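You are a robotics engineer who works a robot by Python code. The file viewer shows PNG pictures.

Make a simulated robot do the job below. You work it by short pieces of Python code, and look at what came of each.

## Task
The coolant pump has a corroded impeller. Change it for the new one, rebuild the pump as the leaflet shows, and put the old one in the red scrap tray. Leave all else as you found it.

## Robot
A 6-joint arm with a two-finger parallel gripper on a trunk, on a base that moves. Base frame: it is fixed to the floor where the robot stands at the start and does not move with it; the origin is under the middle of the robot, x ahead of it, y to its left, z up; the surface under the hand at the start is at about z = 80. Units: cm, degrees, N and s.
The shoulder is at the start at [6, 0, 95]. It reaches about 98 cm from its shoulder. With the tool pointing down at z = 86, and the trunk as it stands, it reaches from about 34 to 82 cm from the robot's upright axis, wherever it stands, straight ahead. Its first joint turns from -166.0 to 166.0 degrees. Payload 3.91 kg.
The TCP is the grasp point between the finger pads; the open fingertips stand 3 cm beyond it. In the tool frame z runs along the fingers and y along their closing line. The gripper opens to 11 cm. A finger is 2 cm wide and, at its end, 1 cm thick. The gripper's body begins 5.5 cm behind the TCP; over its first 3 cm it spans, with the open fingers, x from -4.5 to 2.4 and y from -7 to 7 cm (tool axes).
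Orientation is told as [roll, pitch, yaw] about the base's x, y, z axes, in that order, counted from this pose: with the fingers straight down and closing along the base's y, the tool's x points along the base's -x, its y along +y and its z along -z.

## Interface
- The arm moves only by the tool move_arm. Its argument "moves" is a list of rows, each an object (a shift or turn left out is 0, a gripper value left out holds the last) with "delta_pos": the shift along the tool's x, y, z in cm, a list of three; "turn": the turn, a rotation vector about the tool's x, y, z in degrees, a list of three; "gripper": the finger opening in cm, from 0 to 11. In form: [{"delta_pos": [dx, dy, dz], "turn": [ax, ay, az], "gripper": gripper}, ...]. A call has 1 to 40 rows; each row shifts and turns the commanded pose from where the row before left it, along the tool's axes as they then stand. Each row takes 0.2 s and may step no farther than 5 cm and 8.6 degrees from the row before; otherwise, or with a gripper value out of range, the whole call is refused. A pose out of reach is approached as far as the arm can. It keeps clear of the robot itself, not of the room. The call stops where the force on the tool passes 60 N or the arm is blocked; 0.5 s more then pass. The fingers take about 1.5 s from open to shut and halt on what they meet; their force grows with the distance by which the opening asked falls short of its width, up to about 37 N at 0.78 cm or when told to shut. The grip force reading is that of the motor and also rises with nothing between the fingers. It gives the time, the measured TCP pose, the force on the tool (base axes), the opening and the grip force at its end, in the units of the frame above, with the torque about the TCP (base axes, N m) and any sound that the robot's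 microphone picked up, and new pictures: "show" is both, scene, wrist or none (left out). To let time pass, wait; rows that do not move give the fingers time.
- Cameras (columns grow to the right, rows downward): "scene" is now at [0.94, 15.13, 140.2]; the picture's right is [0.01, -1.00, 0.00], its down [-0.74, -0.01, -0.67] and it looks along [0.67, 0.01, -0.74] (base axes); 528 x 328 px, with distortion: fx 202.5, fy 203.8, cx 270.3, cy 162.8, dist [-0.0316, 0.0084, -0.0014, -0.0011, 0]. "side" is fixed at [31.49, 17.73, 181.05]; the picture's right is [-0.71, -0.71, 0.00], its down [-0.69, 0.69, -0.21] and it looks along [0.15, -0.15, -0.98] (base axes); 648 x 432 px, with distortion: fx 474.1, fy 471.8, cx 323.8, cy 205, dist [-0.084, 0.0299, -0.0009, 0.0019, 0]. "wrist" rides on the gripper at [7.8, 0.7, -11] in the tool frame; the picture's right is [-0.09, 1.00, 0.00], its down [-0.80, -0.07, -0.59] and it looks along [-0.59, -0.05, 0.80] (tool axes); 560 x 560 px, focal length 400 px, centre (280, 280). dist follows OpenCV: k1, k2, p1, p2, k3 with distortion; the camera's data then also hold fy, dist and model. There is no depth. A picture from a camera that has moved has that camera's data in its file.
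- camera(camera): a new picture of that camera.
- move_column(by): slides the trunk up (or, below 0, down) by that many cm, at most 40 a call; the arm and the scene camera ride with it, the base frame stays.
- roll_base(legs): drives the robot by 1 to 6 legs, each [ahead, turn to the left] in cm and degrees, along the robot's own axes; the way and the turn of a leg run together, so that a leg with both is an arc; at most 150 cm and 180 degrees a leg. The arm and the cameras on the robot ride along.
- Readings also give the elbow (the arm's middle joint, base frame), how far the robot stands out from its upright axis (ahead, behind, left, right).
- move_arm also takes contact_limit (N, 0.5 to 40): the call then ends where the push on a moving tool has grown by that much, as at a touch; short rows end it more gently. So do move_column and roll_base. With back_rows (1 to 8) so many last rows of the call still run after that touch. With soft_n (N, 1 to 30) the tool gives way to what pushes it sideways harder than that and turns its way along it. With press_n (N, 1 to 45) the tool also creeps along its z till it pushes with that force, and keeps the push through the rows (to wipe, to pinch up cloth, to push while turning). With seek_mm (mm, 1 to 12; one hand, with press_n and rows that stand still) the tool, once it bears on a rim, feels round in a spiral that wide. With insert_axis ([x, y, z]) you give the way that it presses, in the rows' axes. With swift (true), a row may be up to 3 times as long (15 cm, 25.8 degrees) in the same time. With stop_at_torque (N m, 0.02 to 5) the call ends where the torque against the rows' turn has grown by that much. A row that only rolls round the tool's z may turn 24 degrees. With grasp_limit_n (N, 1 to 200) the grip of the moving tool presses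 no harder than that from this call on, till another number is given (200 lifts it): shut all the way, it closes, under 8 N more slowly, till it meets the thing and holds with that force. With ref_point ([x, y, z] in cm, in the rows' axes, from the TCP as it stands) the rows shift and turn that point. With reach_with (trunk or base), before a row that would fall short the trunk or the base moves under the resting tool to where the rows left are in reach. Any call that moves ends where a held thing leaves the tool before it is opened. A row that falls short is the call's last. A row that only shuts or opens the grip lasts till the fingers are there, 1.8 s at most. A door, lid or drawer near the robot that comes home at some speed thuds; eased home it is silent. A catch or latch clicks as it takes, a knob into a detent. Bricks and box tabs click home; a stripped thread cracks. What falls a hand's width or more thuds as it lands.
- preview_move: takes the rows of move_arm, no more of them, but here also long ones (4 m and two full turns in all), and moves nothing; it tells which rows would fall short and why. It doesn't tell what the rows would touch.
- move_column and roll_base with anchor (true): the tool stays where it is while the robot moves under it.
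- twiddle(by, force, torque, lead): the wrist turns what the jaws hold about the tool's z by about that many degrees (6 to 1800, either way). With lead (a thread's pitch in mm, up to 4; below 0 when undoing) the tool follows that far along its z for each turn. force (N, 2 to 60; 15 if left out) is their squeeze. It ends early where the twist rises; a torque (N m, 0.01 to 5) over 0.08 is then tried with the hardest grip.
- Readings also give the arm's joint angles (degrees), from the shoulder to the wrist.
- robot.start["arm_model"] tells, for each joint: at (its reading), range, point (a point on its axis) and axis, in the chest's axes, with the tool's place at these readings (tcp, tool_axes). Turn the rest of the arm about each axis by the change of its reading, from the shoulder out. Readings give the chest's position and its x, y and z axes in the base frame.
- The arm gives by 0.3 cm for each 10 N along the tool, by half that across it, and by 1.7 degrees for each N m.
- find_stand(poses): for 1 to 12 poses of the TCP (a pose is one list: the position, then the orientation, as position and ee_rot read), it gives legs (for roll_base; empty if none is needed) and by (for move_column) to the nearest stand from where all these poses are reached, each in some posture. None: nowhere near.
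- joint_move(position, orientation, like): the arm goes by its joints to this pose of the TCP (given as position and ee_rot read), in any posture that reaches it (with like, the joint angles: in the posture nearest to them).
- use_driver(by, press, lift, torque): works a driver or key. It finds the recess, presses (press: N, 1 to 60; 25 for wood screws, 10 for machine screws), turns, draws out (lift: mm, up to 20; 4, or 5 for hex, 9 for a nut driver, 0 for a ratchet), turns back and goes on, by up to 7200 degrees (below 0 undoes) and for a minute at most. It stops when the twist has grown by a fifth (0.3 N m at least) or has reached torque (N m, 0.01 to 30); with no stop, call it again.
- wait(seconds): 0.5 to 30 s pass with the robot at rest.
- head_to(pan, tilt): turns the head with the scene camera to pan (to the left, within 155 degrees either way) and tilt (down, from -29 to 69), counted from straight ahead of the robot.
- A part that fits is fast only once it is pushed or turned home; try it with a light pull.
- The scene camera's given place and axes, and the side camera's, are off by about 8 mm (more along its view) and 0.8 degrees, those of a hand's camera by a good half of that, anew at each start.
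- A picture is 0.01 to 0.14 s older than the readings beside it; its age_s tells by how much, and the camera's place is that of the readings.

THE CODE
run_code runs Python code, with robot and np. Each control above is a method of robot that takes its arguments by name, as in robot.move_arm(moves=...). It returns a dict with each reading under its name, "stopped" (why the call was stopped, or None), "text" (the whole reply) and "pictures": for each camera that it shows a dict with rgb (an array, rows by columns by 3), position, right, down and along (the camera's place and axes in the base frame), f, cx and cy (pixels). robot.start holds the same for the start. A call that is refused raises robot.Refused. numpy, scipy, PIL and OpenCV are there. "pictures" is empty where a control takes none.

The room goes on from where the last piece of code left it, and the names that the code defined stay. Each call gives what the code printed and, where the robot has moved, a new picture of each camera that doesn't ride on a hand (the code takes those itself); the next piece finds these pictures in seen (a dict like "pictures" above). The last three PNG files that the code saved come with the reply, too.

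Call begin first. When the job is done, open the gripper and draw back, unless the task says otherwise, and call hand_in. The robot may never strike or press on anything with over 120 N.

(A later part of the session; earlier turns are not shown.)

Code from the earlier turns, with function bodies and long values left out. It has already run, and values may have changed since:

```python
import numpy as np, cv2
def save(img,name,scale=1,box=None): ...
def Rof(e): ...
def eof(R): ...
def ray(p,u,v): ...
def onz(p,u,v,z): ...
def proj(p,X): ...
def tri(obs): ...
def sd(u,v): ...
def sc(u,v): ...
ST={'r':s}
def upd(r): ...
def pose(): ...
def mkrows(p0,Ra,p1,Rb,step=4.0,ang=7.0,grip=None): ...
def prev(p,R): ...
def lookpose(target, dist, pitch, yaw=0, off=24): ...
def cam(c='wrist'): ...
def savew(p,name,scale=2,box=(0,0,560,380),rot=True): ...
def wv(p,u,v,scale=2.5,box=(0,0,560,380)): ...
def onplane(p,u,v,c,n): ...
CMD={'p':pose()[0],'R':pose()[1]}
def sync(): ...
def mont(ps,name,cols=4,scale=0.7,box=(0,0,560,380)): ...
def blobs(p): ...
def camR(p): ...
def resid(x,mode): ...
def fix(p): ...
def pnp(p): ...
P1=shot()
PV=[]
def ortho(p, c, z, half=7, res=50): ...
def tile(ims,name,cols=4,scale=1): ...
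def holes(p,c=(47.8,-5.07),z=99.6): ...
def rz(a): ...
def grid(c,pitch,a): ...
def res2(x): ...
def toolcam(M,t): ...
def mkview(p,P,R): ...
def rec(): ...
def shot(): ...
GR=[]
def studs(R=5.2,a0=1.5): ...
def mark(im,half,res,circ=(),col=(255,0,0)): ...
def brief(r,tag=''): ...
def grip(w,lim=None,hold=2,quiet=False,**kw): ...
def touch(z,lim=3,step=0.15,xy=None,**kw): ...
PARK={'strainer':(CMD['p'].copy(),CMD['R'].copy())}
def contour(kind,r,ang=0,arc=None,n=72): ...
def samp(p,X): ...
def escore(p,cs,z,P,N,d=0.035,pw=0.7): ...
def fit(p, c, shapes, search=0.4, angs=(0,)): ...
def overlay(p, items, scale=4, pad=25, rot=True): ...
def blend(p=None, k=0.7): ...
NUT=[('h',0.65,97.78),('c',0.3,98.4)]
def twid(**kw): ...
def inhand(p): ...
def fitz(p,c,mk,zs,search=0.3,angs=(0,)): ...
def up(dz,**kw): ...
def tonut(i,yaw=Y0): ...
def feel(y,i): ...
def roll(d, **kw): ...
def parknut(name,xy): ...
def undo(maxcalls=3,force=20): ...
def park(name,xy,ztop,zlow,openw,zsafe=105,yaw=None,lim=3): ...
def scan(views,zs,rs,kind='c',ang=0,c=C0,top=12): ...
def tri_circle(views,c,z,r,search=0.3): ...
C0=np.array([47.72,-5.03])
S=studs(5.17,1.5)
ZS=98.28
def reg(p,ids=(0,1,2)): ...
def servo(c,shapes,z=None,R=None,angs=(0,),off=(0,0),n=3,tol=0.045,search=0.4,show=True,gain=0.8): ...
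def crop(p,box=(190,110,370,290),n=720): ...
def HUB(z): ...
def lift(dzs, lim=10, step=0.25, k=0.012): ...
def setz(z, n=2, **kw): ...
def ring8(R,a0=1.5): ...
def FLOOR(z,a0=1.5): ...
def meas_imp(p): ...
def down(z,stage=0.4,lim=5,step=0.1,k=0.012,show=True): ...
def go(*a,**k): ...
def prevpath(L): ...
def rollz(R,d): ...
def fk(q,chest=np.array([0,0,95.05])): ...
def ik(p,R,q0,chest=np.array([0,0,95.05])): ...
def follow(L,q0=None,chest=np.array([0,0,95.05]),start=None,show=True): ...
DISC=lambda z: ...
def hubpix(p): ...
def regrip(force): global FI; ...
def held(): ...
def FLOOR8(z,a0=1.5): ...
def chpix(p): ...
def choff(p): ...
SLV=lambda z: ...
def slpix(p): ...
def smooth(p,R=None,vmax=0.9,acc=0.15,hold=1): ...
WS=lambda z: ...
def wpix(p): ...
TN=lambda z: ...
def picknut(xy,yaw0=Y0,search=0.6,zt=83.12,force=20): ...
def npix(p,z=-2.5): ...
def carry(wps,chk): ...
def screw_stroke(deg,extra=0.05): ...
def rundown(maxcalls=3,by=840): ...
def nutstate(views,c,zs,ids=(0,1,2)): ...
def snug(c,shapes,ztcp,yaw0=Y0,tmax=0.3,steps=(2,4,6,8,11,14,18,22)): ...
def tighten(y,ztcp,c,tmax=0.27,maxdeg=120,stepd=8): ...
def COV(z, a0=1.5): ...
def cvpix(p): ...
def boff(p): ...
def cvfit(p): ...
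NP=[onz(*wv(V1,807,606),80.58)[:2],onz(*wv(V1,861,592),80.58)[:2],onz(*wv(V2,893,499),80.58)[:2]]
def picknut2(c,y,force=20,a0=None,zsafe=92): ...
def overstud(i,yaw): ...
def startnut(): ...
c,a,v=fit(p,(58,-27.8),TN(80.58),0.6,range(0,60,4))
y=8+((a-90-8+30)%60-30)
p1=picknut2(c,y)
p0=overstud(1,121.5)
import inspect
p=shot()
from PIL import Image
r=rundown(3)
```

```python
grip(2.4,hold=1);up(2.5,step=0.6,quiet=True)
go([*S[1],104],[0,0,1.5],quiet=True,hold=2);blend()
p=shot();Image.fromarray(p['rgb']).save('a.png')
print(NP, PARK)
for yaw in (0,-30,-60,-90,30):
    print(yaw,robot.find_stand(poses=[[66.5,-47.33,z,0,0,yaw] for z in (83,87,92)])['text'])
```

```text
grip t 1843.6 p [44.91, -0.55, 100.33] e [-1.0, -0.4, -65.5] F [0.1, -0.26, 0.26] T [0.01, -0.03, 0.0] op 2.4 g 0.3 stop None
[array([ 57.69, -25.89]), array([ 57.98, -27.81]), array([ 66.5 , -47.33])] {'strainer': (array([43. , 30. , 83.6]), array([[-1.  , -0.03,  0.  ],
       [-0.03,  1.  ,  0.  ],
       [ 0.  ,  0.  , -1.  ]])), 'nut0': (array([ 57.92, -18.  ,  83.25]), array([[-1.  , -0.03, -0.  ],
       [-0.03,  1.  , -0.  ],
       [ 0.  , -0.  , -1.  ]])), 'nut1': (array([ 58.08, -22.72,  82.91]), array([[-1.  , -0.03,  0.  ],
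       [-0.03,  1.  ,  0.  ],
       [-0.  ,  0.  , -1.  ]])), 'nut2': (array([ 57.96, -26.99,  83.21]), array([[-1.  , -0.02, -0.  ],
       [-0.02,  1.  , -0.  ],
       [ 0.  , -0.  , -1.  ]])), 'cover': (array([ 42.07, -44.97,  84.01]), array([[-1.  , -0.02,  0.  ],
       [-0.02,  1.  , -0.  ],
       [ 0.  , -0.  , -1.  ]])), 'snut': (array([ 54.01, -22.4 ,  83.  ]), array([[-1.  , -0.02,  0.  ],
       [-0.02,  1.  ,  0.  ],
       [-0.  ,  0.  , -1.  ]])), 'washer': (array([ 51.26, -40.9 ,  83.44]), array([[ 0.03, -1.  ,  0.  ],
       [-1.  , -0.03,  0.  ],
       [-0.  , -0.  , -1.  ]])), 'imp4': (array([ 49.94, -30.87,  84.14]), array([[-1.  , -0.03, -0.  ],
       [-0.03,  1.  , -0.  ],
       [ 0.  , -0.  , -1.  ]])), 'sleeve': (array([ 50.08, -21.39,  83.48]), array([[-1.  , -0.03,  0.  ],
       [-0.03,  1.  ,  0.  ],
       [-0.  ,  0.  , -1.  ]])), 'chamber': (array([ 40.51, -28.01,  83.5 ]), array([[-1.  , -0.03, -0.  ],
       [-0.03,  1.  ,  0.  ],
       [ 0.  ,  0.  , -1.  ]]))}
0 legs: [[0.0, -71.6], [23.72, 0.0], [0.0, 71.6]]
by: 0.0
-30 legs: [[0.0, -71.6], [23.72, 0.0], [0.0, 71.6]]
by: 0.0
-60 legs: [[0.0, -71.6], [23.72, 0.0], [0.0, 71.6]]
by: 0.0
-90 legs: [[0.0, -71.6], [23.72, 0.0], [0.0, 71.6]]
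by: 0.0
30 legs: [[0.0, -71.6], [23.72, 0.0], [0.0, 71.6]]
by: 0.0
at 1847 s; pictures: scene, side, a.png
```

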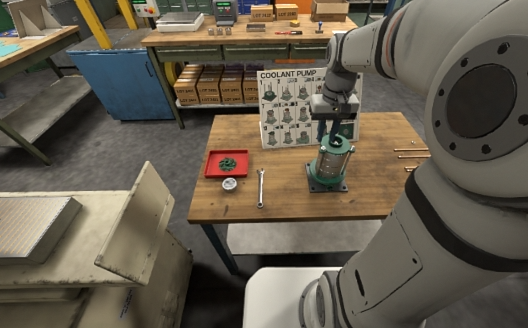

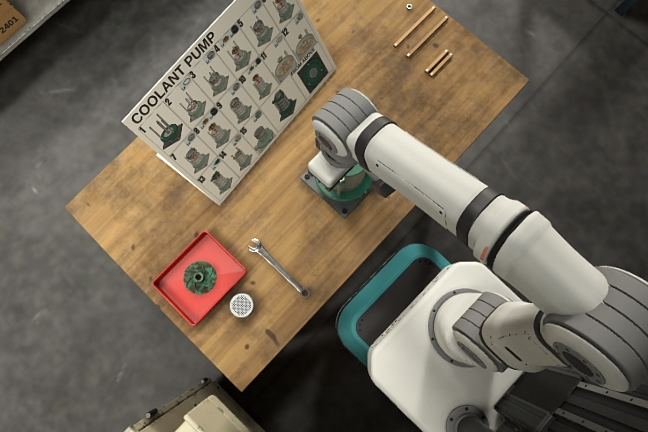

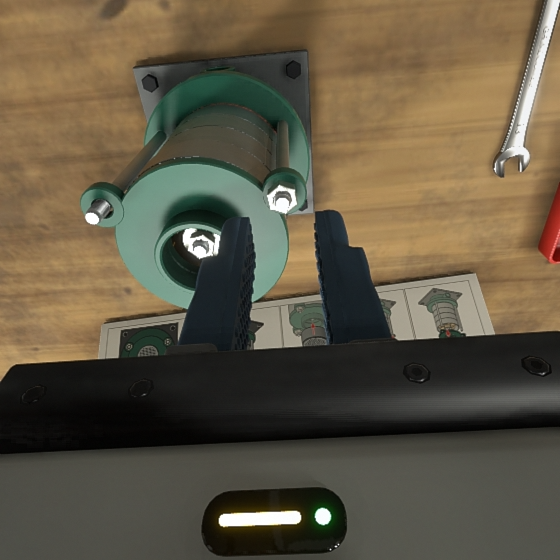

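```python
go([45,-3,106],[0,0,1.5],quiet=True)
go([47,-30,106],[0,0,-20],quiet=True)
go([52,-38,98],[0,0,-30],quiet=True,hold=2)
r=upd(robot.move_column(by=12,anchor=True));sync();print(r['text'])
prevpath([([60,-44,92],[0,0,-30]),([66.5,-47.33,88],[0,0,-30]),([66.5,-47.33,82.8],[0,0,-30])])
prevpath([([60,-44,92],[0,0,-30]),([67.5,-48,88],[0,0,-30]),([67.5,-48,82.8],[0,0,-30])])
prevpath([([60,-44,92],[0,0,-30]),([68.5,-48.7,88],[0,0,-30]),([68.5,-48.7,82.8],[0,0,-30])])
```

```text
clock: 1853.7
position: [51.99, -37.93, 97.68]
ee_rot: [0.2, 0.1, -29.8]
wrist_force: [-0.9, 0.0, -0.3]
wrist_torque: [0.0, -0.05, -0.02]
opening: 2.4
grip_force: 0.0
joint angles: [39.5, 37.3, 0.0, 87.9, 0.1, 54.8, -9.7]
elbow: [27.33, -17.38, 136.56]
trunk travel left (down, up): [-49.5, 11.5]
robot x, y, heading: [-0.38, -0.21, -0.1]
stands out: [57.9, 26.0, 26.3, 44.0]
chest position: [0.04, -0.0, 106.92]
chest axes: [[1.0, 0.0, -0.0002], [0.0, 1.0, 0.0001], [0.0002, -0.0001, 1.0]]
head pan, tilt: [0.7, 47.8]
3 every row is in reach
3 would fall short: row 2, 3 (row 2: the arm is stretched; short by 0.9 cm and 0.0 degrees; no clear posture reaches the last pose from here; it does with the base 10.0 cm ahead and 0.0 to the left; it does with the tool turned by [-15.0, -26.0, 0.0] degrees about the base axes; with reach_with the robot looks for a place from which the rows are in reach)
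3 would fall short: row 2, 3 (row 2: the arm is stretched; short by 2.2 cm and 0.0 degrees; no clear posture reaches the last pose from here; it does with the base 10.0 cm ahead and 0.0 to the left; it does with the tool turned by [-15.0, -26.0, 0.0] degrees about the base axes; with reach_with the robot looks for a place from which the rows are in reach)
at 1854 s; pictures: scene, side
```

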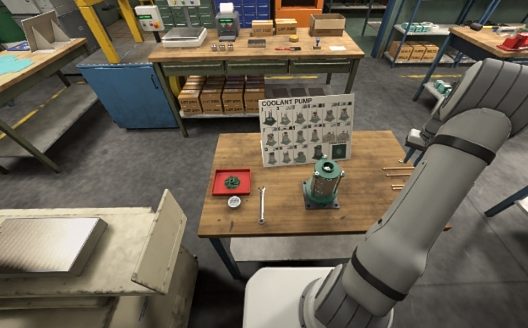

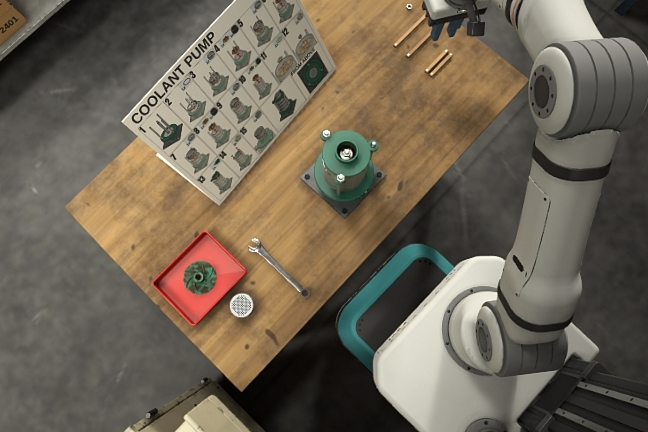

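```python
r=upd(robot.move_column(by=-4,anchor=True));sync()
go([61,-44,91],[0,0,-30],quiet=True,step=2,hold=2);blend()
prevpath([([66.5,-47.33,87],[0,0,-30]),([66.5,-47.33,82.8],[0,0,-30])])
prevpath([([67,-47.7,87],[0,0,-30]),([67,-47.7,82.8],[0,0,-30])])
go([65.5,-46.6,87],[0,0,-30],quiet=True,step=1,hold=3);blend()
p=shot();c,a,v=fit(p,NP[2],TN(80.58),0.8,range(0,60,4));print(c,a,v,p['P'],ST['r']['joint angles'])
Image.fromarray(p['rgb']).save('a.png')
save(overlay(p,[(c,sh,a) for sh in TN(80.58)],500),'o.png')
```

```text
2 every row is in reach
2 every row is in reach
[ 66.33 -47.41] 18.0 25.843147 [ 65.46 -46.69  87.03] [38.0, 69.4, 0.0, 35.9, -0.4, 74.6, -7.6]
at 1859 s; pictures: scene, side, a.png, o.png
```

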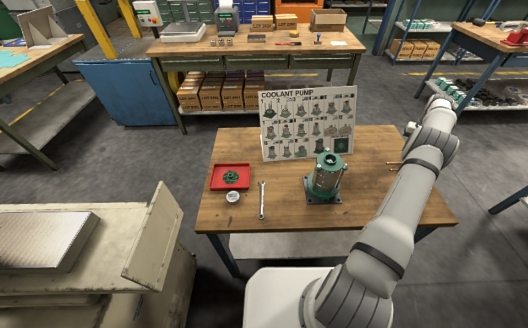

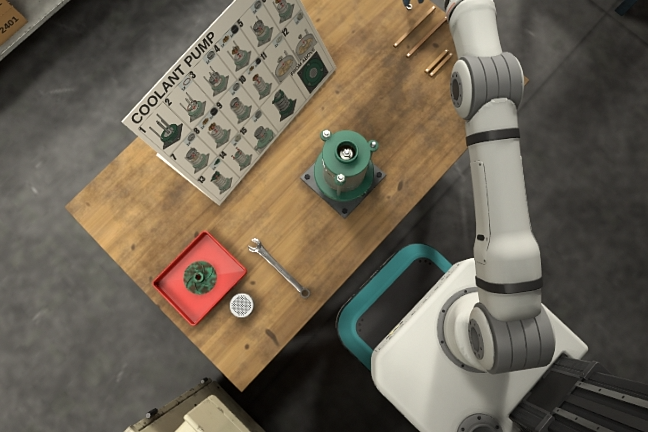

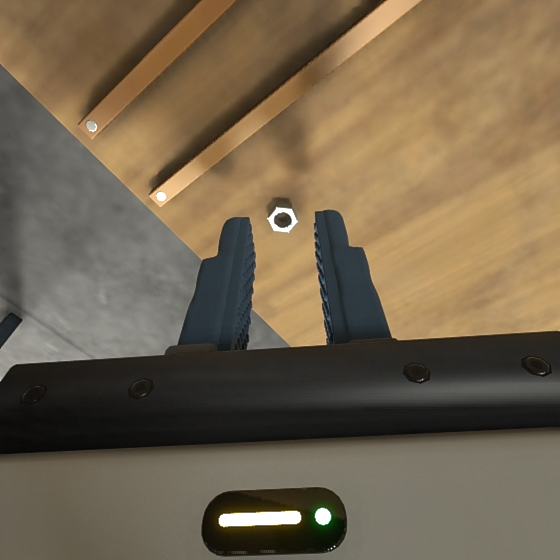

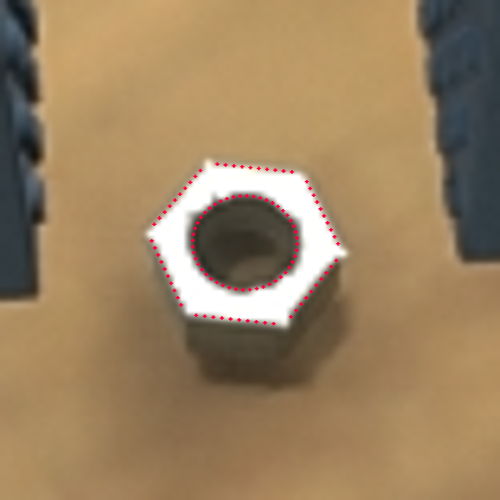

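```python
p=picknut2(c,-12,zsafe=87)
Image.fromarray(p['rgb']).save('a.png')
```

```text
servo 0 fit [ 66.34 -47.27] 18.0 25.2 d [0.02 0.17] dz 0.06 [ -0.03   0.08 -12.02]
 servo 1 fit [ 66.36 -47.24] 19.0 25.8 d [ 0.02 -0.04] dz 0.19 [  0.     0.18 -12.04]
 servo 2 fit [ 66.34 -47.24] 18.0 26.0 d [-0.05 -0.03] dz 0.16 [  0.     0.18 -12.04]
 t 1866.8 p [66.43, -47.2, 82.97] e [0.0, 0.1, -12.1] F [-0.3, 0.5, 1.1] T [0.0, 0.0, 0.01] op 2.4 g 0.0 stop stopped in row 14: the force on the tool changed by as much as was asked; the commanded pose now lies on the row's line, as far along as the tool got
   >> stopped in row 14: the force on the tool changed by as much as was asked; the commanded pose now lies on the row's line, as far along as the tool got
grip t 1869.7 p [66.41, -47.33, 83.13] e [0.1, -0.2, -12.1] F [0.1, 0.21, 0.3] T [-0.01, -0.02, 0.02] op 1.26 g 18.3 stop None
in hand (array([-0.17, -0.  ]), np.float64(90.0), 24.4) zg 83.13 table touch 82.97
at 1871 s; pictures: scene, side, o.png, a.png
```

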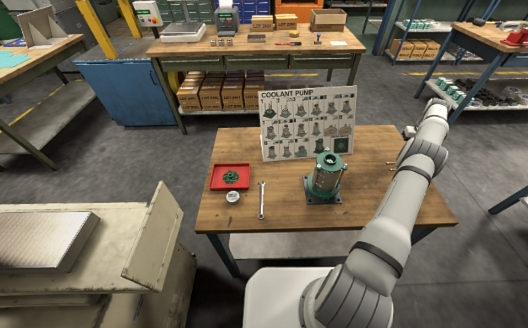

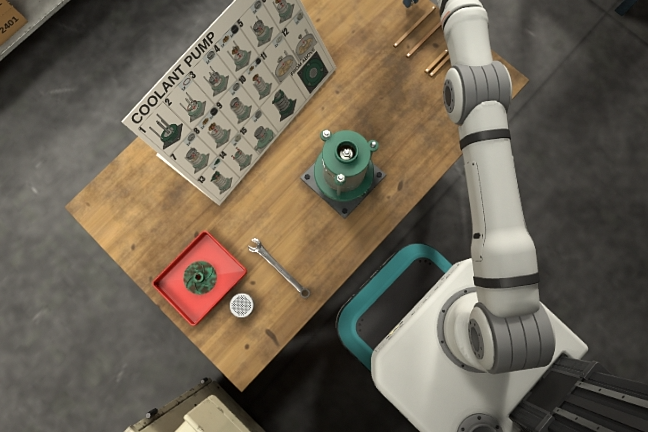

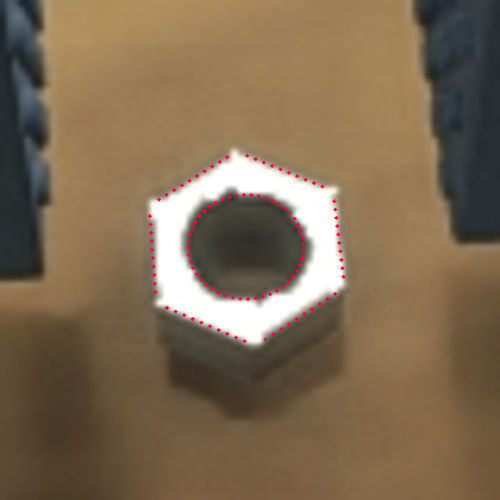

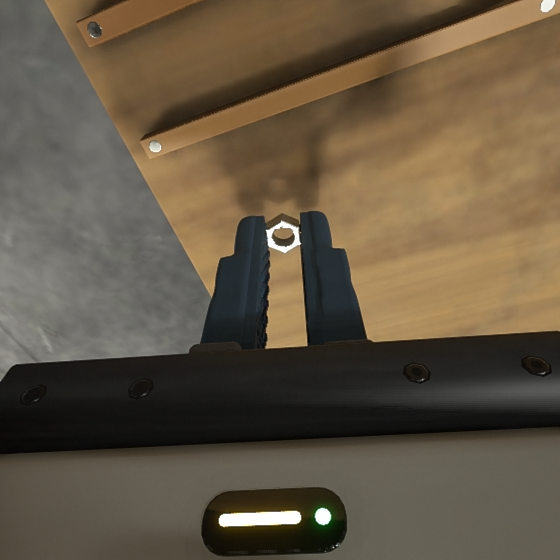

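```python
carry([([62,-44,92],None),([48,-28,103.6],[0,0,-60])],npix)
ch=ST['r']['chest position'][2];print(ch)
r=upd(robot.move_column(by=round(95-ch,1),anchor=True));sync();brief(r);held()
carry([([45.3,-14,103.6],[0,0,-118.5])],npix)
p=overstud(2,-118.5)
Image.fromarray(p['rgb']).save('a.png')
print(npix(p,-2.57),CMD['p'],p['P'])
```

```text
carried (array([-0.16,  0.01]), np.float64(91.0), 23.8)
103.09
 t 1880.6 p [48.08, -27.81, 103.68] e [-0.1, -0.2, -59.8] F [0.2, -0.5, -0.2] T [0.02, -0.03, -0.05] op 1.26 g 17.7 stop None
carried (array([-0.19, -0.  ]), np.float64(90.0), 13.9)
 servo 0 fit [45.54 -9.32] 0 12.9 d [ 0.13 -0.05] dz 0.04 [   0.05    0.09 -118.9 ]
 servo 1 fit [45.57 -9.29] 0 12.9 d [0.02 0.1 ] dz -0.02 [   0.1     0.1  -118.92]
 servo 2 fit [45.46 -9.38] 0 11.8 d [-0.22 -0.19] dz 0.02 [   0.05    0.1  -118.9 ]
off 0.15000000000000013 collar [2.41 4.45]
 servo 0 fit [45.33 -9.47] 0 16.4 d [-0.22 -0.21] dz -0.05 [   0.05    0.1  -118.92]
 servo 1 fit [45.42 -9.44] 0 16.3 d [-0.01  0.03] dz -0.06 [   0.09    0.05 -118.37]
(array([-0.14, -0.  ]), np.float64(91.0), 11.5) [ 45.18  -9.73 101.96] [ 45.35  -9.61 101.96]
at 1891 s; pictures: scene, side, o.png, a.png
```

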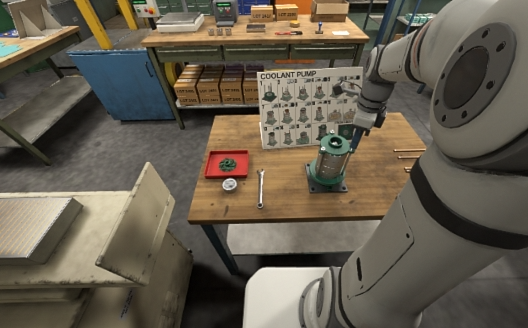

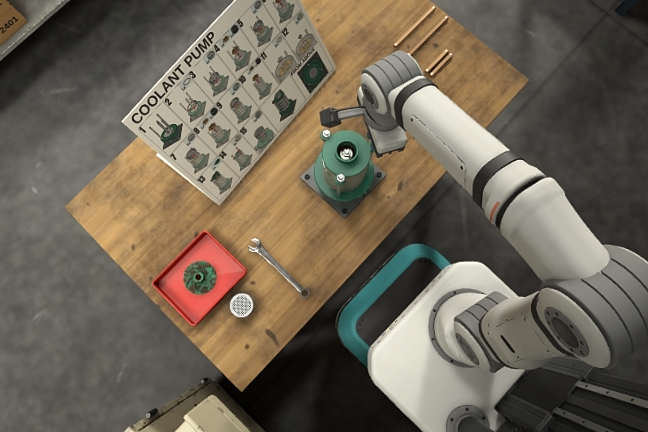

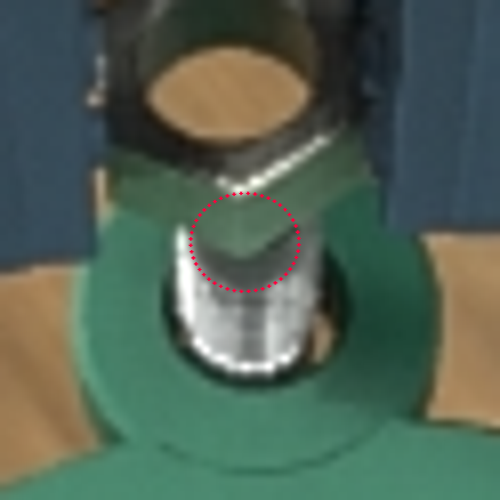

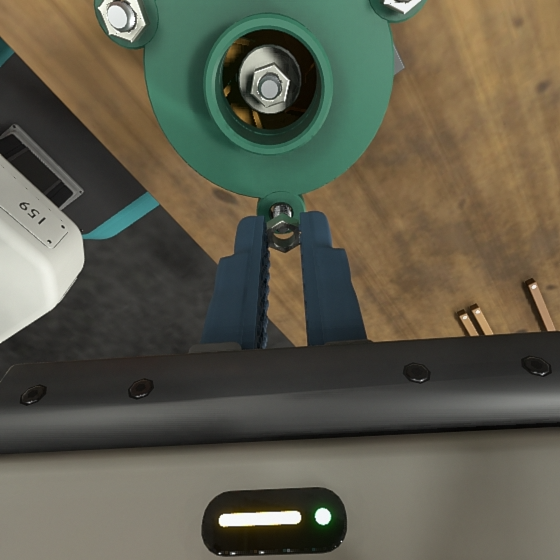

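```python
base=CMD['p'].copy()
out=np.array([np.cos(np.radians(241.5)),np.sin(np.radians(241.5))])
cols=[]
ims=[]
for dr,z in ((1.2,103.0),(1.6,102.2)):
    smooth([*(base[:2]+out*dr),z],hold=3)
    p=shot()
    cs,_,v=fit(p,S[2],[('c',0.3,ZS)],0.35)
    cl,_,v2=fit(p,C0,[('c',1.83,98.5)],0.35)
    print(cs,v,cl,v2,'col',cl-cs);cols.append(cl-cs)
    ims.append(overlay(p,[(cs,('c',0.3,ZS),0)],500))
save(ims[0],'o.png');save(ims[1],'a.png')
print(C0-S[2])
```

```text
[45.2  -9.63] 15.343153 [47.75 -5.01] 13.781121 col [2.55 4.62]
[45.22 -9.6 ] 13.71613 [47.77 -4.98] 13.6174755 col [2.55 4.62]
[2.47 4.54]
at 1894 s; pictures: scene, side, o.png, a.png
```

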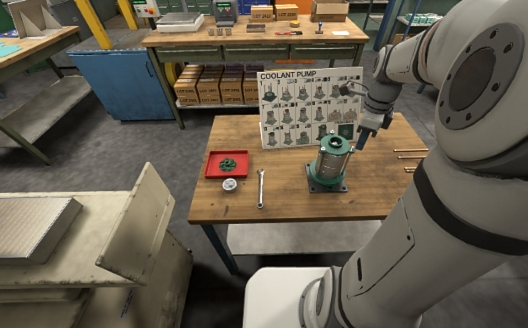

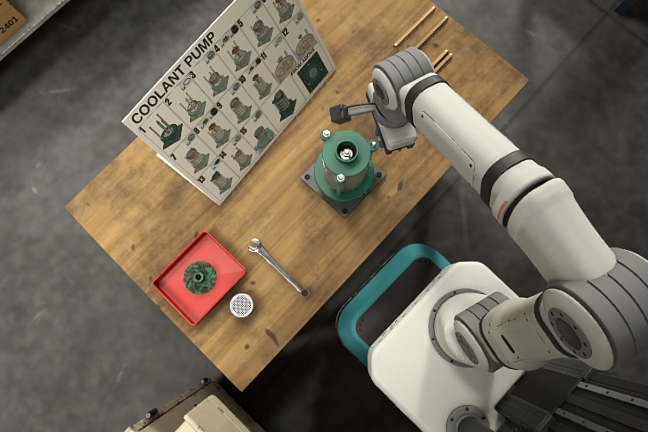

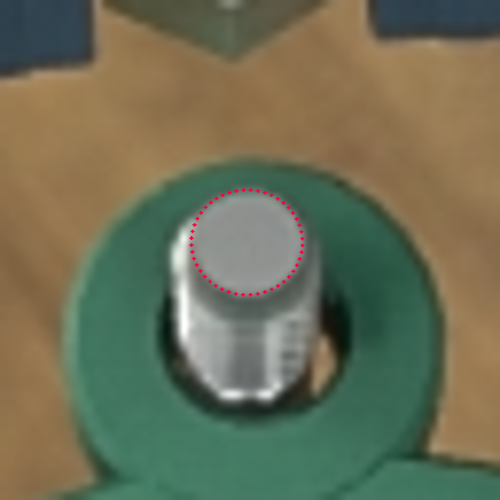

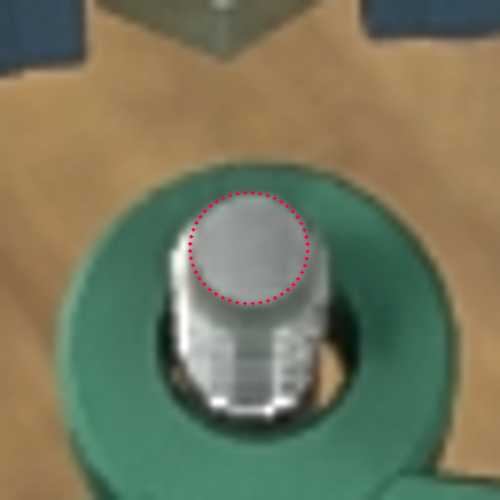

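```python
col=np.mean(cols,0);off=0.14
smooth([*(S[2]+out*0.14),102.0],hold=2)
cc,a,p=servo(S[2],[('c',1.83,98.5,None,col)],None,[0,0,-118.5],n=4,off=(off,0),search=0.3,show=False)
print(CMD['p'],p['P'])
r=down(100.4,0.3,3.5,0.07)
p=shot();print(npix(p,-2.57),p['P'],CMD['p'])
Image.fromarray(p['rgb'][150:330,200:380]).resize((720,720),Image.BICUBIC).save('a.png')
```

```text
servo 0 fit [45.22 -9.69] 0 16.1 d [-0.19 -0.15] dz 0.1 [   0.02    0.1  -118.43]
 servo 1 fit [45.21 -9.64] 0 16.3 d [ 0.09 -0.03] dz 0.1 [   0.     0.1 -118.4]
 servo 2 fit [45.24 -9.68] 0 16.4 d [-0.03 -0.04] dz 0.06 [   0.12    0.11 -118.37]
 servo 3 fit [45.22 -9.7 ] 0 16.4 d [0.07 0.06] dz 0.12 [   0.06    0.03 -118.45]
[ 45.14  -9.74 102.09] [ 45.08  -9.88 102.09]
  z 101.79 [44.92, -9.84, 101.72] F [ 0.16 -0.07  0.16] T [-0.02, 0.01, 0.01]
  z 101.49 [45.07, -9.68, 101.35] F [ 0.14 -0.47  0.35] T [-0.01, -0.03, -0.01]
  z 101.19 [45.05, -9.8, 101.09] F [0.1  0.31 0.17] T [0.0, 0.04, 0.01]
 t 1904.9 p [45.12, -9.82, 100.91] e [0.0, 0.1, -118.4] F [-1.3, 1.8, -1.8] T [0.04, 0.02, 0.05] op 1.26 g 18.4 stop stopped in row 4: the force on the tool changed by as much as was asked; the commanded pose now lies on the row's line, as far along as the tool got
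   >> stopped in row 4: the force on the tool changed by as much as was asked; the commanded pose now lies on the row's line, as far along as the tool got
(array([-0.18, -0.  ]), np.float64(91.0), 11.3) [ 45.23  -9.81 100.91] [ 45.14  -9.74 100.91]
at 1905 s; pictures: scene, side, a.png
```

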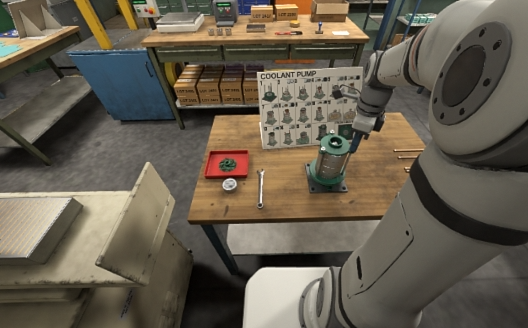

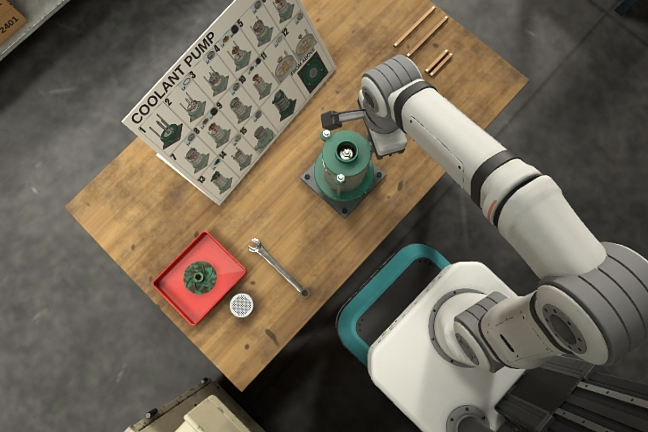

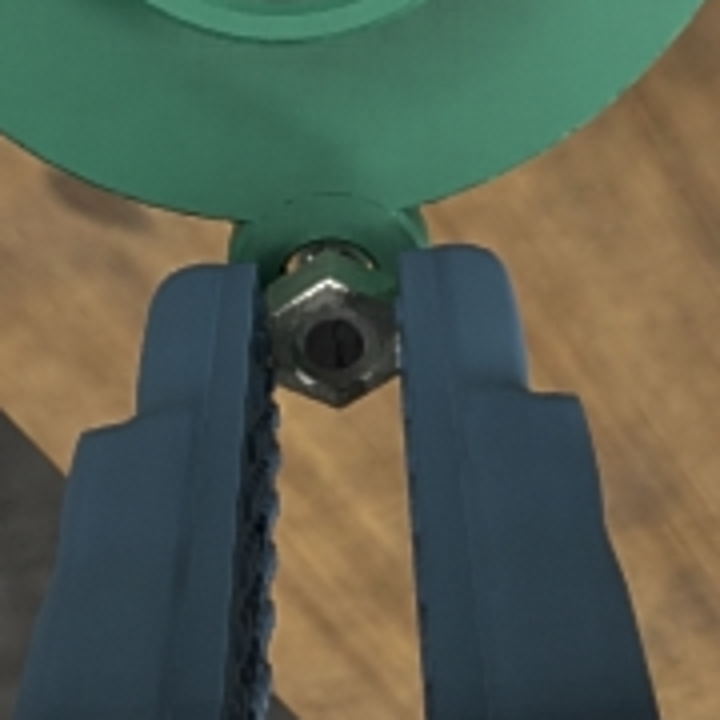

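```python
screw_stroke(40,0.03)
r=up(0.3,step=0.06,contact_limit=7,hold=3);Fz=r.get('mean force',r['wrist_force'])[2]
took=Fz<-1.5 or bool(r['stopped'])
brief(r)
if not r['stopped']: up(-0.27,step=0.08,hold=2)
print('took',took)
p=shot();print(npix(p,-2.57),p['P'],CMD['p'])
Image.fromarray(p['rgb'][150:330,200:380]).resize((720,720),Image.BICUBIC).save('a.png')
```

```text
stroke t 1906.3 p [45.0, -9.76, 100.8] e [-0.4, 0.0, -158.9] F [-1.97, 4.68, -2.42] T [0.16, 0.05, -0.02] op 1.26 g 18.0 stop None
 t 1908.1 p [45.01, -9.76, 100.81] e [-0.4, -0.1, -158.9] F [-2.77, 5.47, -6.22] T [0.14, 0.07, 0.03] op 1.26 g 17.5 stop None
 t 1908.1 p [45.01, -9.76, 100.81] e [-0.4, -0.1, -158.9] F [-2.77, 5.47, -6.22] T [0.14, 0.07, 0.03] op 1.26 g 17.5 stop None
 t 1909.4 p [45.0, -9.75, 100.81] e [-0.1, -0.1, -158.7] F [-3.0, 2.84, 0.94] T [0.08, 0.1, 0.02] op 1.26 g 18.1 stop None
took True
(array([-0.19, -0.01]), np.float64(89.0), 15.3) [ 45.11  -9.71 100.9 ] [ 45.14  -9.74 100.9 ]
at 1909 s; pictures: scene, side, a.png
```

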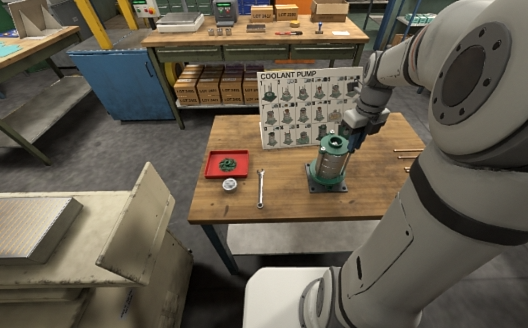

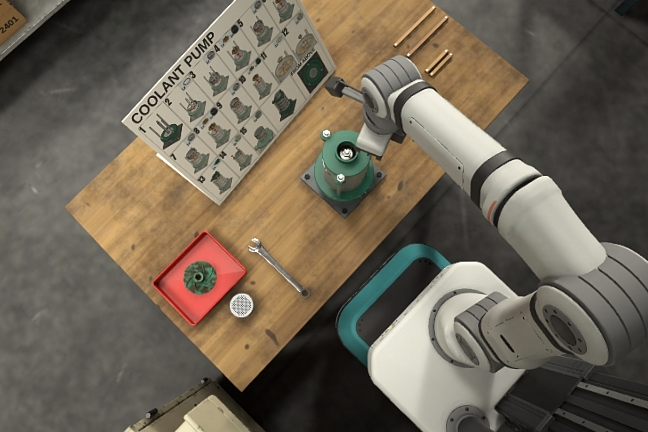

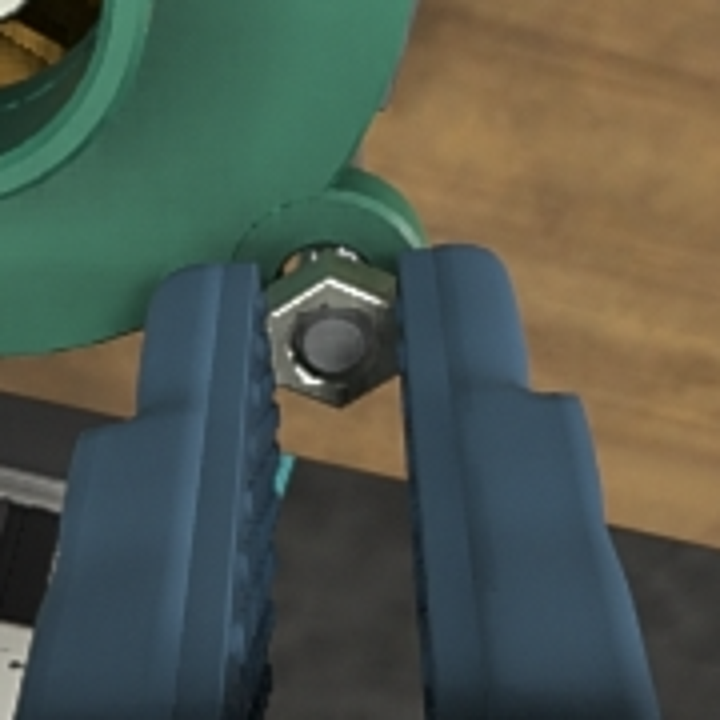

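```python
grip(2.3,hold=3)
go([S[2][0]-0.02,S[2][1]-0.03,100.85],quiet=True,hold=1)
roll(120,quiet=True);r=roll(120,quiet=True,hold=2);brief(r)
r=rundown(3)
print(r['text'])
```

```text
grip t 1911.2 p [45.01, -9.75, 100.79] e [-0.1, 0.0, -158.9] F [0.13, 0.04, 0.32] T [0.01, 0.0, 0.01] op 2.32 g 0.0 stop None
 t 1919.7 p [45.11, -9.65, 100.82] e [0.0, -0.2, 81.6] F [0.09, -0.21, -0.04] T [0.01, 0.01, 0.01] op 2.32 g 0.1 stop None
twiddle t 1966.2 p [45.26, -9.65, 100.43] e [0.3, -0.3, -39.2] F [-0.06, -0.09, 0.05] T [-0.01, 0.0, -0.03] op 2.16 g 0.0 stop None
   >> fingers rolled: 840.0
   >> strokes: 6
twiddle t 2015.5 p [45.08, -9.6, 100.2] e [0.3, -0.2, 16.6] F [0.09, -0.11, 0.08] T [-0.05, 0.0, 0.03] op 2.11 g 0.1 stop it turns too hard, or the strokes slip, at about 0.24 N m
   >> fingers rolled: 590.0
   >> strokes: 7
   >> stopped: it turns too hard, or the strokes slip, at about 0.24 N m
total 1430.0
clock: 2015.5
position: [45.08, -9.6, 100.2]
ee_rot: [0.3, -0.2, 16.6]
wrist_force: [0.1, -0.1, 1.2]
mean force: [0.09, -0.11, 0.08]
wrist_torque: [-0.05, 0.0, 0.03]
opening: 2.11
grip_force: 0.1
joint angles: [13.9, 3.1, 0.0, 115.3, 0.3, 61.5, -30.7]
elbow: [12.02, -1.41, 134.81]
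trunk travel left (down, up): [-37.8, 23.2]
robot x, y, heading: [-0.38, -0.21, -0.1]
stands out: [50.2, 26.0, 26.3, 26.3]
chest position: [0.01, 0.04, 95.22]
chest axes: [[1.0, 0.0, -0.0001], [0.0, 1.0, 0.0], [0.0001, 0.0, 1.0]]
head pan, tilt: [0.7, 47.8]
fingers rolled: 590.0
strokes: 7
stopped: it turns too hard, or the strokes slip, at about 0.24 N m
at 2016 s; pictures: scene, side
```

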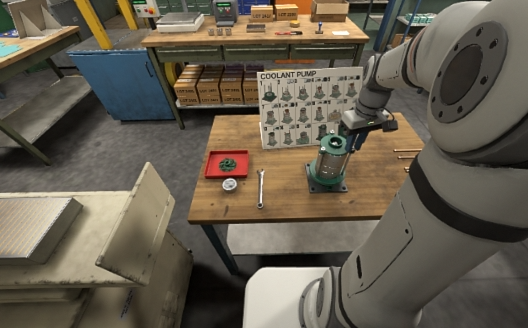

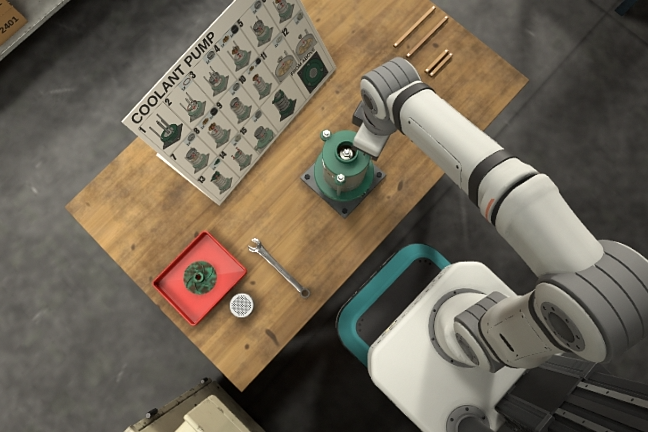

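```python
grip(2.4,hold=1,quiet=True);up(3,step=0.6,quiet=True)
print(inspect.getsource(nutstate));print(NUT)
V=[]
for xy,y in (((46,-10),1.5),((46,-2),1.5),((53.5,-5),1.5),((50,-5),-45),((50,-5),45)):
    go([*xy,105],[0,0,y],quiet=True,hold=3,grip=6);blend();V.append(shot())
save(tile([v['rgb'] for v in V[:4]],2),'a.png') if False else None
W=np.vstack([np.hstack([V[0]['rgb'][:380],V[1]['rgb'][:380]]),np.hstack([V[2]['rgb'][:380],V[3]['rgb'][:380]])])
Image.fromarray(W).save('a.png')
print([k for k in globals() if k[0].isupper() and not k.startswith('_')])
```

```text
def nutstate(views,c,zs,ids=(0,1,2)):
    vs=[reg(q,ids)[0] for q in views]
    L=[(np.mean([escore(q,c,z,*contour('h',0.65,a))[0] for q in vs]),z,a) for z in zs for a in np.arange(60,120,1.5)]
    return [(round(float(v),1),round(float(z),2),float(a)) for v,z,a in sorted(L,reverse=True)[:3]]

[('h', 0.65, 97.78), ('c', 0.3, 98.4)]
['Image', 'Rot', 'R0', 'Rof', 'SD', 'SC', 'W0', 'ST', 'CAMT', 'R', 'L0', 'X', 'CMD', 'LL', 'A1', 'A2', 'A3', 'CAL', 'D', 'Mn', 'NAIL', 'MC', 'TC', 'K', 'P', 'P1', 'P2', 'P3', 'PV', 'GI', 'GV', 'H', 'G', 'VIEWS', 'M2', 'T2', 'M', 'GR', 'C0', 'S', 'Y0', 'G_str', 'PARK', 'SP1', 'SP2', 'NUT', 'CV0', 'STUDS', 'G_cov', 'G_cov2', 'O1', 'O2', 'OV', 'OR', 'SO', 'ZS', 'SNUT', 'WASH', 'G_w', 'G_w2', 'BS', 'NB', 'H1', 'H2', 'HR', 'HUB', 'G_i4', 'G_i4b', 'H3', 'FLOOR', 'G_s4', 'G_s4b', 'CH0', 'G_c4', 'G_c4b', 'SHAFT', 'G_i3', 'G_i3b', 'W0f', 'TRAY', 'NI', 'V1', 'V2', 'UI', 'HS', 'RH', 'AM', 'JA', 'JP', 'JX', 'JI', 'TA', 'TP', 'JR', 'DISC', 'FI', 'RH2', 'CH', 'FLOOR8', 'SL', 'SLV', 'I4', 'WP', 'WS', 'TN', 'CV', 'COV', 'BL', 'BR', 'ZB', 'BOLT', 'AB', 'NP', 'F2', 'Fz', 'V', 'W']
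at 2027 s; pictures: scene, side, a.png
```

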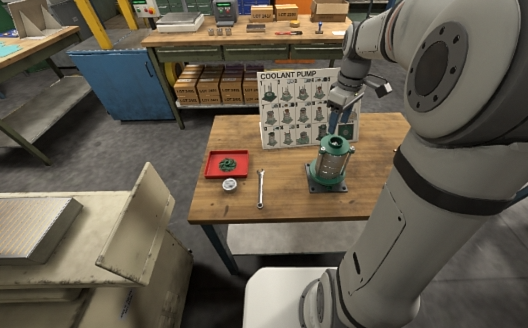

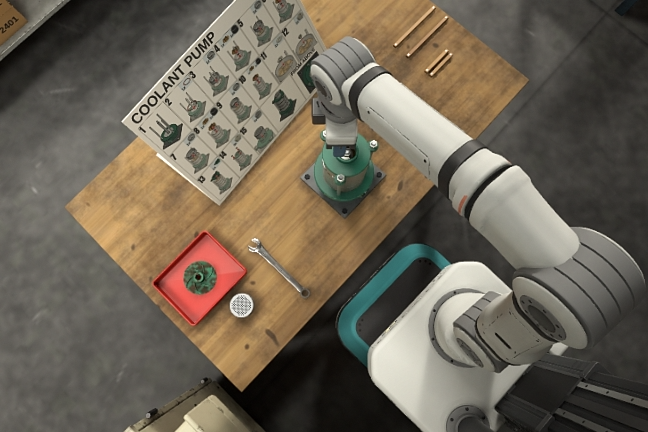

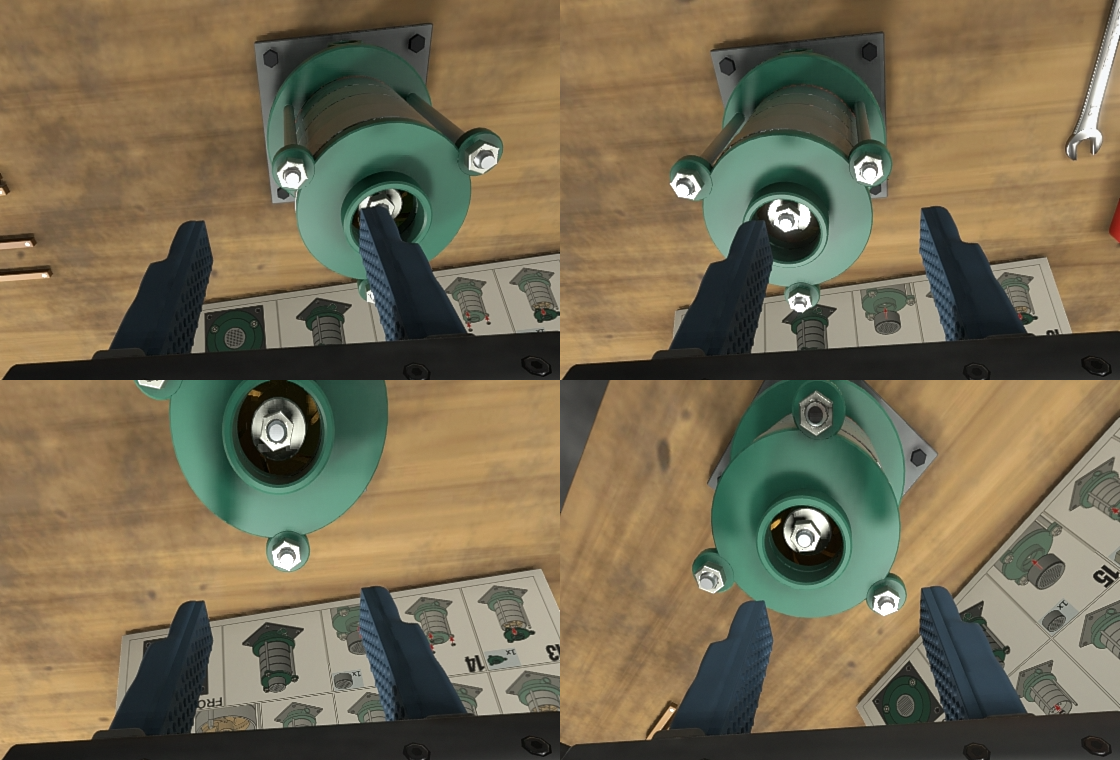

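```python
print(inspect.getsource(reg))
zs=np.arange(97.5,98.2,0.04)
for i in range(3):
    try: print(i,'now',nutstate([V[0],V[1],V[3],V[4]] if i else [V[1],V[3],V[4]],S[i],zs))
    except Exception as e: print(i,e)
print(type(P1),type(PV),type(GR))
try:
    for i in range(3): print(i,'orig',nutstate(list(GR),S[i],zs))
except Exception as e: print(e)
```

```text
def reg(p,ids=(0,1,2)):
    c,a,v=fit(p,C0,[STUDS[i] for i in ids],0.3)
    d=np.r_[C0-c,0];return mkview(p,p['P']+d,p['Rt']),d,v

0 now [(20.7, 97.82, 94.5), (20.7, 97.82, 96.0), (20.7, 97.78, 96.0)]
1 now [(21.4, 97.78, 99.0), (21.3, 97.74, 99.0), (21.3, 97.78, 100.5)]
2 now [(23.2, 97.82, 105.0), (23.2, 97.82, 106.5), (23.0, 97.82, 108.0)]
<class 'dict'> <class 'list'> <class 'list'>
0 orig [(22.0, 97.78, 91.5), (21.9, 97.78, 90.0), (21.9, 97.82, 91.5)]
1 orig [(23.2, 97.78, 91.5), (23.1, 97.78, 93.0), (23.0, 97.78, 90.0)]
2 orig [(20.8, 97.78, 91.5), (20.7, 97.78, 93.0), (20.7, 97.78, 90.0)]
at 2027 s; pictures: none, as the robot has not moved
```

```python
def snug(i,y):
    go([*S[i],103.5],[0,0,y],quiet=True,grip=2.4,hold=2);blend()
    go([*S[i],102.3],[0,0,y],quiet=True,step=0.5,hold=2)
    cc,a,p=servo(S[i],[('h',0.65,97.78),('c',0.3,ZS)],None,[0,0,y],angs=range(60,120,4),search=0.3,n=3,show=False)
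    yy=y+((a-90-y+30)%60-30);print('nut',i,'angle',a,'yaw',yy)
    ye=tighten(yy,100.25,CMD['p'][:2].copy(),maxdeg=64)
    grip(2.4,20,hold=3);up(3.2,step=0.6,quiet=True,hold=1)
    return yy,ye
print(snug(0,5))
```

```text
servo 0 fit [52.98 -4.84] 96.0 17.8 d [-0.09  0.1 ] dz -0.09 [ 0.01 -0.08  4.98]
 servo 1 fit [52.92 -4.86] 95.0 17.8 d [-0.02  0.1 ] dz 0.02 [ 0.01 -0.03  5.  ]
 servo 2 fit [52.87 -4.89] 95.0 17.2 d [-0.01 -0.  ] dz 0.04 [-0.01 -0.03  4.96]
nut 0 angle 95.0 yaw 5.0
setz t 2034.7 p [52.78, -4.97, 100.19] e [0.0, 0.0, 4.9] F [-0.07, 0.09, -0.44] T [-0.02, 0.0, 0.02] op 2.41 g 0.1 stop None
grip t 2036.1 p [52.69, -4.82, 100.19] e [0.0, 0.0, 5.0] F [0.13, -0.15, 2.14] T [-0.05, 0.04, -0.02] op 1.23 g 37.4 stop None
  turn 8 yaw -2.7 Tz 0.187 op 1.23 F [-0.68, -0.07, 0.79] []
  turn 16 yaw -10.5 Tz 0.22 op 1.23 F [1.64, 0.0, 0.73] []
  turn 24 yaw -18.3 Tz 0.223 op 1.24 F [-0.13, -0.18, 0.36] []
  turn 32 yaw -26.6 Tz 0.2 op 1.24 F [-0.26, 0.05, 0.5] []
  turn 40 yaw -34.3 Tz 0.24 op 1.22 F [-0.17, -0.32, 0.08] []
  turn 48 yaw -42.5 Tz 0.26 op 1.23 F [-0.48, -0.33, 0.37] []
  turn 56 yaw -50.2 Tz 0.29 op 1.23 F [-0.24, -0.58, 0.4] []
grip t 2051.2 p [52.72, -4.8, 100.15] e [-0.2, 0.0, -50.9] F [-0.01, -0.02, 0.2] T [0.02, 0.01, 0.03] op 2.46 g 0.0 stop None
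(np.float64(5.0), np.float64(-51.0))
at 2053 s; pictures: scene, side
```

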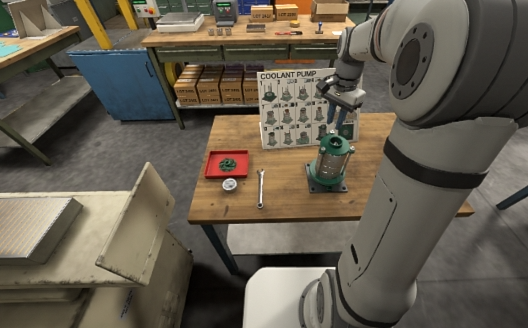

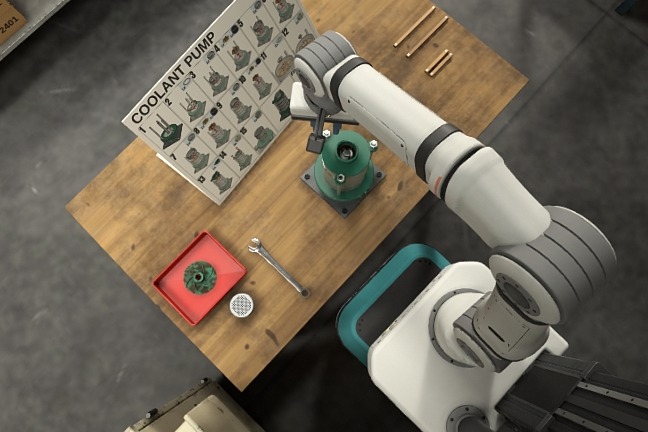

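```python
print(snug(2,76))
print(snug(1,129))
```

```text
servo 0 fit [45.19 -9.65] 107.0 19.3 d [-0.    0.07] dz 0.09 [-0.11  0.13 75.92]
 servo 1 fit [45.29 -9.56] 105.0 20.1 d [-0.09 -0.01] dz 0.15 [-0.12  0.1  76.  ]
 servo 2 fit [45.26 -9.56] 106.0 19.6 d [-0.   -0.01] dz 0.05 [-0.09  0.11 75.88]
nut 2 angle 106.0 yaw 76.0
setz t 2062.9 p [45.1, -9.41, 100.22] e [-0.1, 0.1, 76.0] F [-0.38, -0.03, 0.29] T [-0.02, -0.03, -0.02] op 2.46 g 0.1 stop None
grip t 2064.3 p [45.14, -9.41, 100.2] e [-0.1, 0.1, 76.0] F [0.48, -0.27, -0.01] T [0.02, -0.03, 0.06] op 1.2 g 37.1 stop None
  turn 8 yaw 68.7 Tz 0.197 op 1.2 F [-0.29, 0.33, 0.59] []
  turn 16 yaw 60.6 Tz 0.19 op 1.2 F [-2.76, -0.26, 0.75] []
  turn 24 yaw 52.5 Tz 0.147 op 1.21 F [-0.79, -0.21, -0.25] []
  turn 32 yaw 44.5 Tz 0.207 op 1.21 F [-1.01, -0.66, -2.72] []
  turn 40 yaw 36.6 Tz 0.26 op 1.23 F [-1.24, -0.34, -2.88] []
  turn 48 yaw 28.7 Tz 0.27 op 1.23 F [-1.56, -0.39, -2.81] []
  turn 56 yaw 20.6 Tz 0.237 op 1.24 F [-1.13, -0.23, -2.78] []
  turn 64 yaw 12.6 Tz 0.233 op 1.28 F [-0.96, 0.45, -2.04] []
grip t 2081.5 p [45.24, -9.59, 100.41] e [0.0, 0.1, 12.0] F [-0.37, -0.05, -0.79] T [0.0, -0.02, 0.0] op 2.36 g 0.2 stop None
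(np.float64(76.0), np.float64(12.0))
 servo 0 fit [45.  -0.6] 99.0 20.1 d [-0.07  0.07] dz -0.1 [  0.13  -0.07 129.13]
 servo 1 fit [45.02 -0.61] 99.0 19.7 d [-0.04  0.06] dz -0.09 [  0.14  -0.08 129.13]
 servo 2 fit [44.98 -0.52] 100.0 20.0 d [0.03 0.07] dz -0.04 [  0.1   -0.09 129.11]
nut 1 angle 100.0 yaw 130.0
setz t 2092.8 p [45.04, -0.57, 100.2] e [0.0, -0.1, 130.0] F [0.15, -0.21, -0.02] T [0.02, -0.04, 0.03] op 2.36 g 0.0 stop None
grip t 2094.2 p [45.03, -0.58, 100.18] e [0.0, -0.1, 129.9] F [-0.45, -0.45, 0.14] T [-0.11, 0.06, -0.03] op 1.21 g 36.5 stop None
  turn 8 yaw 122.1 Tz 0.05 op 1.21 F [-0.48, -0.31, 0.79] []
  turn 16 yaw 113.9 Tz 0.07 op 1.21 F [-0.36, -0.37, 0.25] []
  turn 24 yaw 106.2 Tz 0.117 op 1.21 F [-0.26, -0.45, 0.54] []
  turn 32 yaw 98.0 Tz 0.083 op 1.21 F [-0.28, 0.02, 0.69] []
  turn 40 yaw 90.2 Tz 0.117 op 1.21 F [-0.78, -3.48, 0.54] []
  turn 48 yaw 82.2 Tz 0.177 op 1.21 F [-0.73, -0.47, 0.74] []
  turn 56 yaw 74.0 Tz 0.103 op 1.21 F [-0.81, -0.67, 0.39] []
  turn 64 yaw 66.2 Tz 0.177 op 1.22 F [-0.33, 0.0, 0.64] []
grip t 2111.8 p [45.0, -0.59, 100.15] e [0.0, -0.2, 65.7] F [-0.06, -0.02, -0.04] T [-0.01, -0.01, 0.0] op 2.41 g 0.1 stop None
(np.float64(130.0), np.float64(66.0))
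at 2113 s; pictures: scene, side
```

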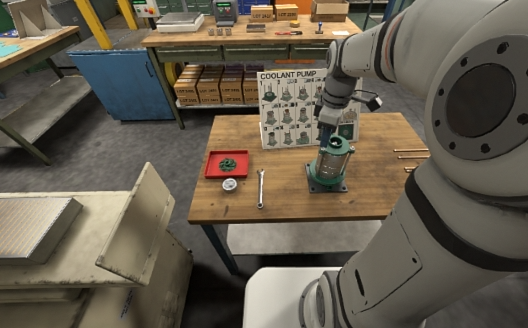

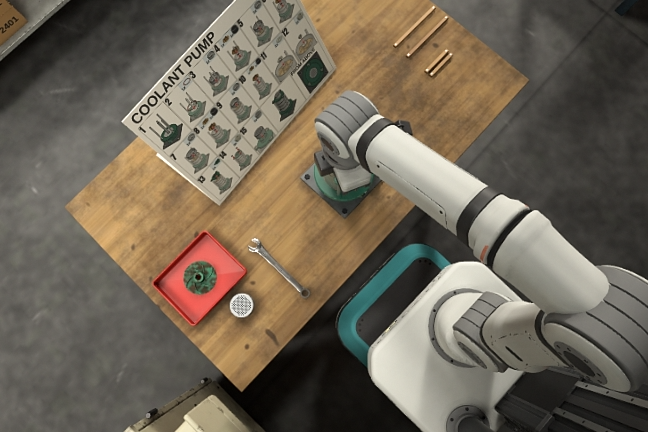

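```python
print(snug(1,126))
```

```text
servo 0 fit [44.98 -0.59] 97.0 19.9 d [-0.12  0.02] dz 0.01 [ -0.1   -0.05 125.96]
 servo 1 fit [45.   -0.63] 98.0 19.8 d [-0.07  0.05] dz 0.1 [ -0.08  -0.03 125.99]
 servo 2 fit [45.03 -0.6 ] 98.0 19.6 d [ 0.06 -0.08] dz 0.07 [ -0.12  -0.04 125.98]
nut 1 angle 98.0 yaw 128.0
setz t 2121.1 p [44.96, -0.39, 100.32] e [0.0, 0.0, 128.1] F [0.02, 0.23, -0.1] T [-0.01, 0.0, 0.0] op 2.41 g 0.1 stop None
grip t 2122.5 p [44.92, -0.43, 100.3] e [0.0, 0.0, 127.8] F [-0.28, -0.31, 0.32] T [0.09, 0.0, -0.03] op 1.2 g 36.7 stop None
  turn 8 yaw 120.3 Tz 0.183 op 1.21 F [-0.06, -0.13, 0.57] []
  turn 16 yaw 112.2 Tz 0.163 op 1.21 F [0.1, 0.1, 0.04] []
  turn 24 yaw 104.4 Tz 0.187 op 1.24 F [-0.01, -0.3, -0.15] []
  turn 32 yaw 96.3 Tz 0.237 op 1.25 F [-0.32, 2.39, 0.5] []
  turn 40 yaw 88.3 Tz 0.24 op 1.25 F [-0.15, -0.75, 0.38] []
  turn 48 yaw 80.2 Tz 0.21 op 1.29 F [0.31, -0.46, 0.1] []
grip t 2135.9 p [44.9, -0.58, 100.26] e [-0.1, -0.1, 80.0] F [0.04, -0.23, 0.15] T [-0.01, 0.01, 0.0] op 2.39 g 0.2 stop None
(np.float64(128.0), np.float64(80.0))
at 2137 s; pictures: scene, side
```

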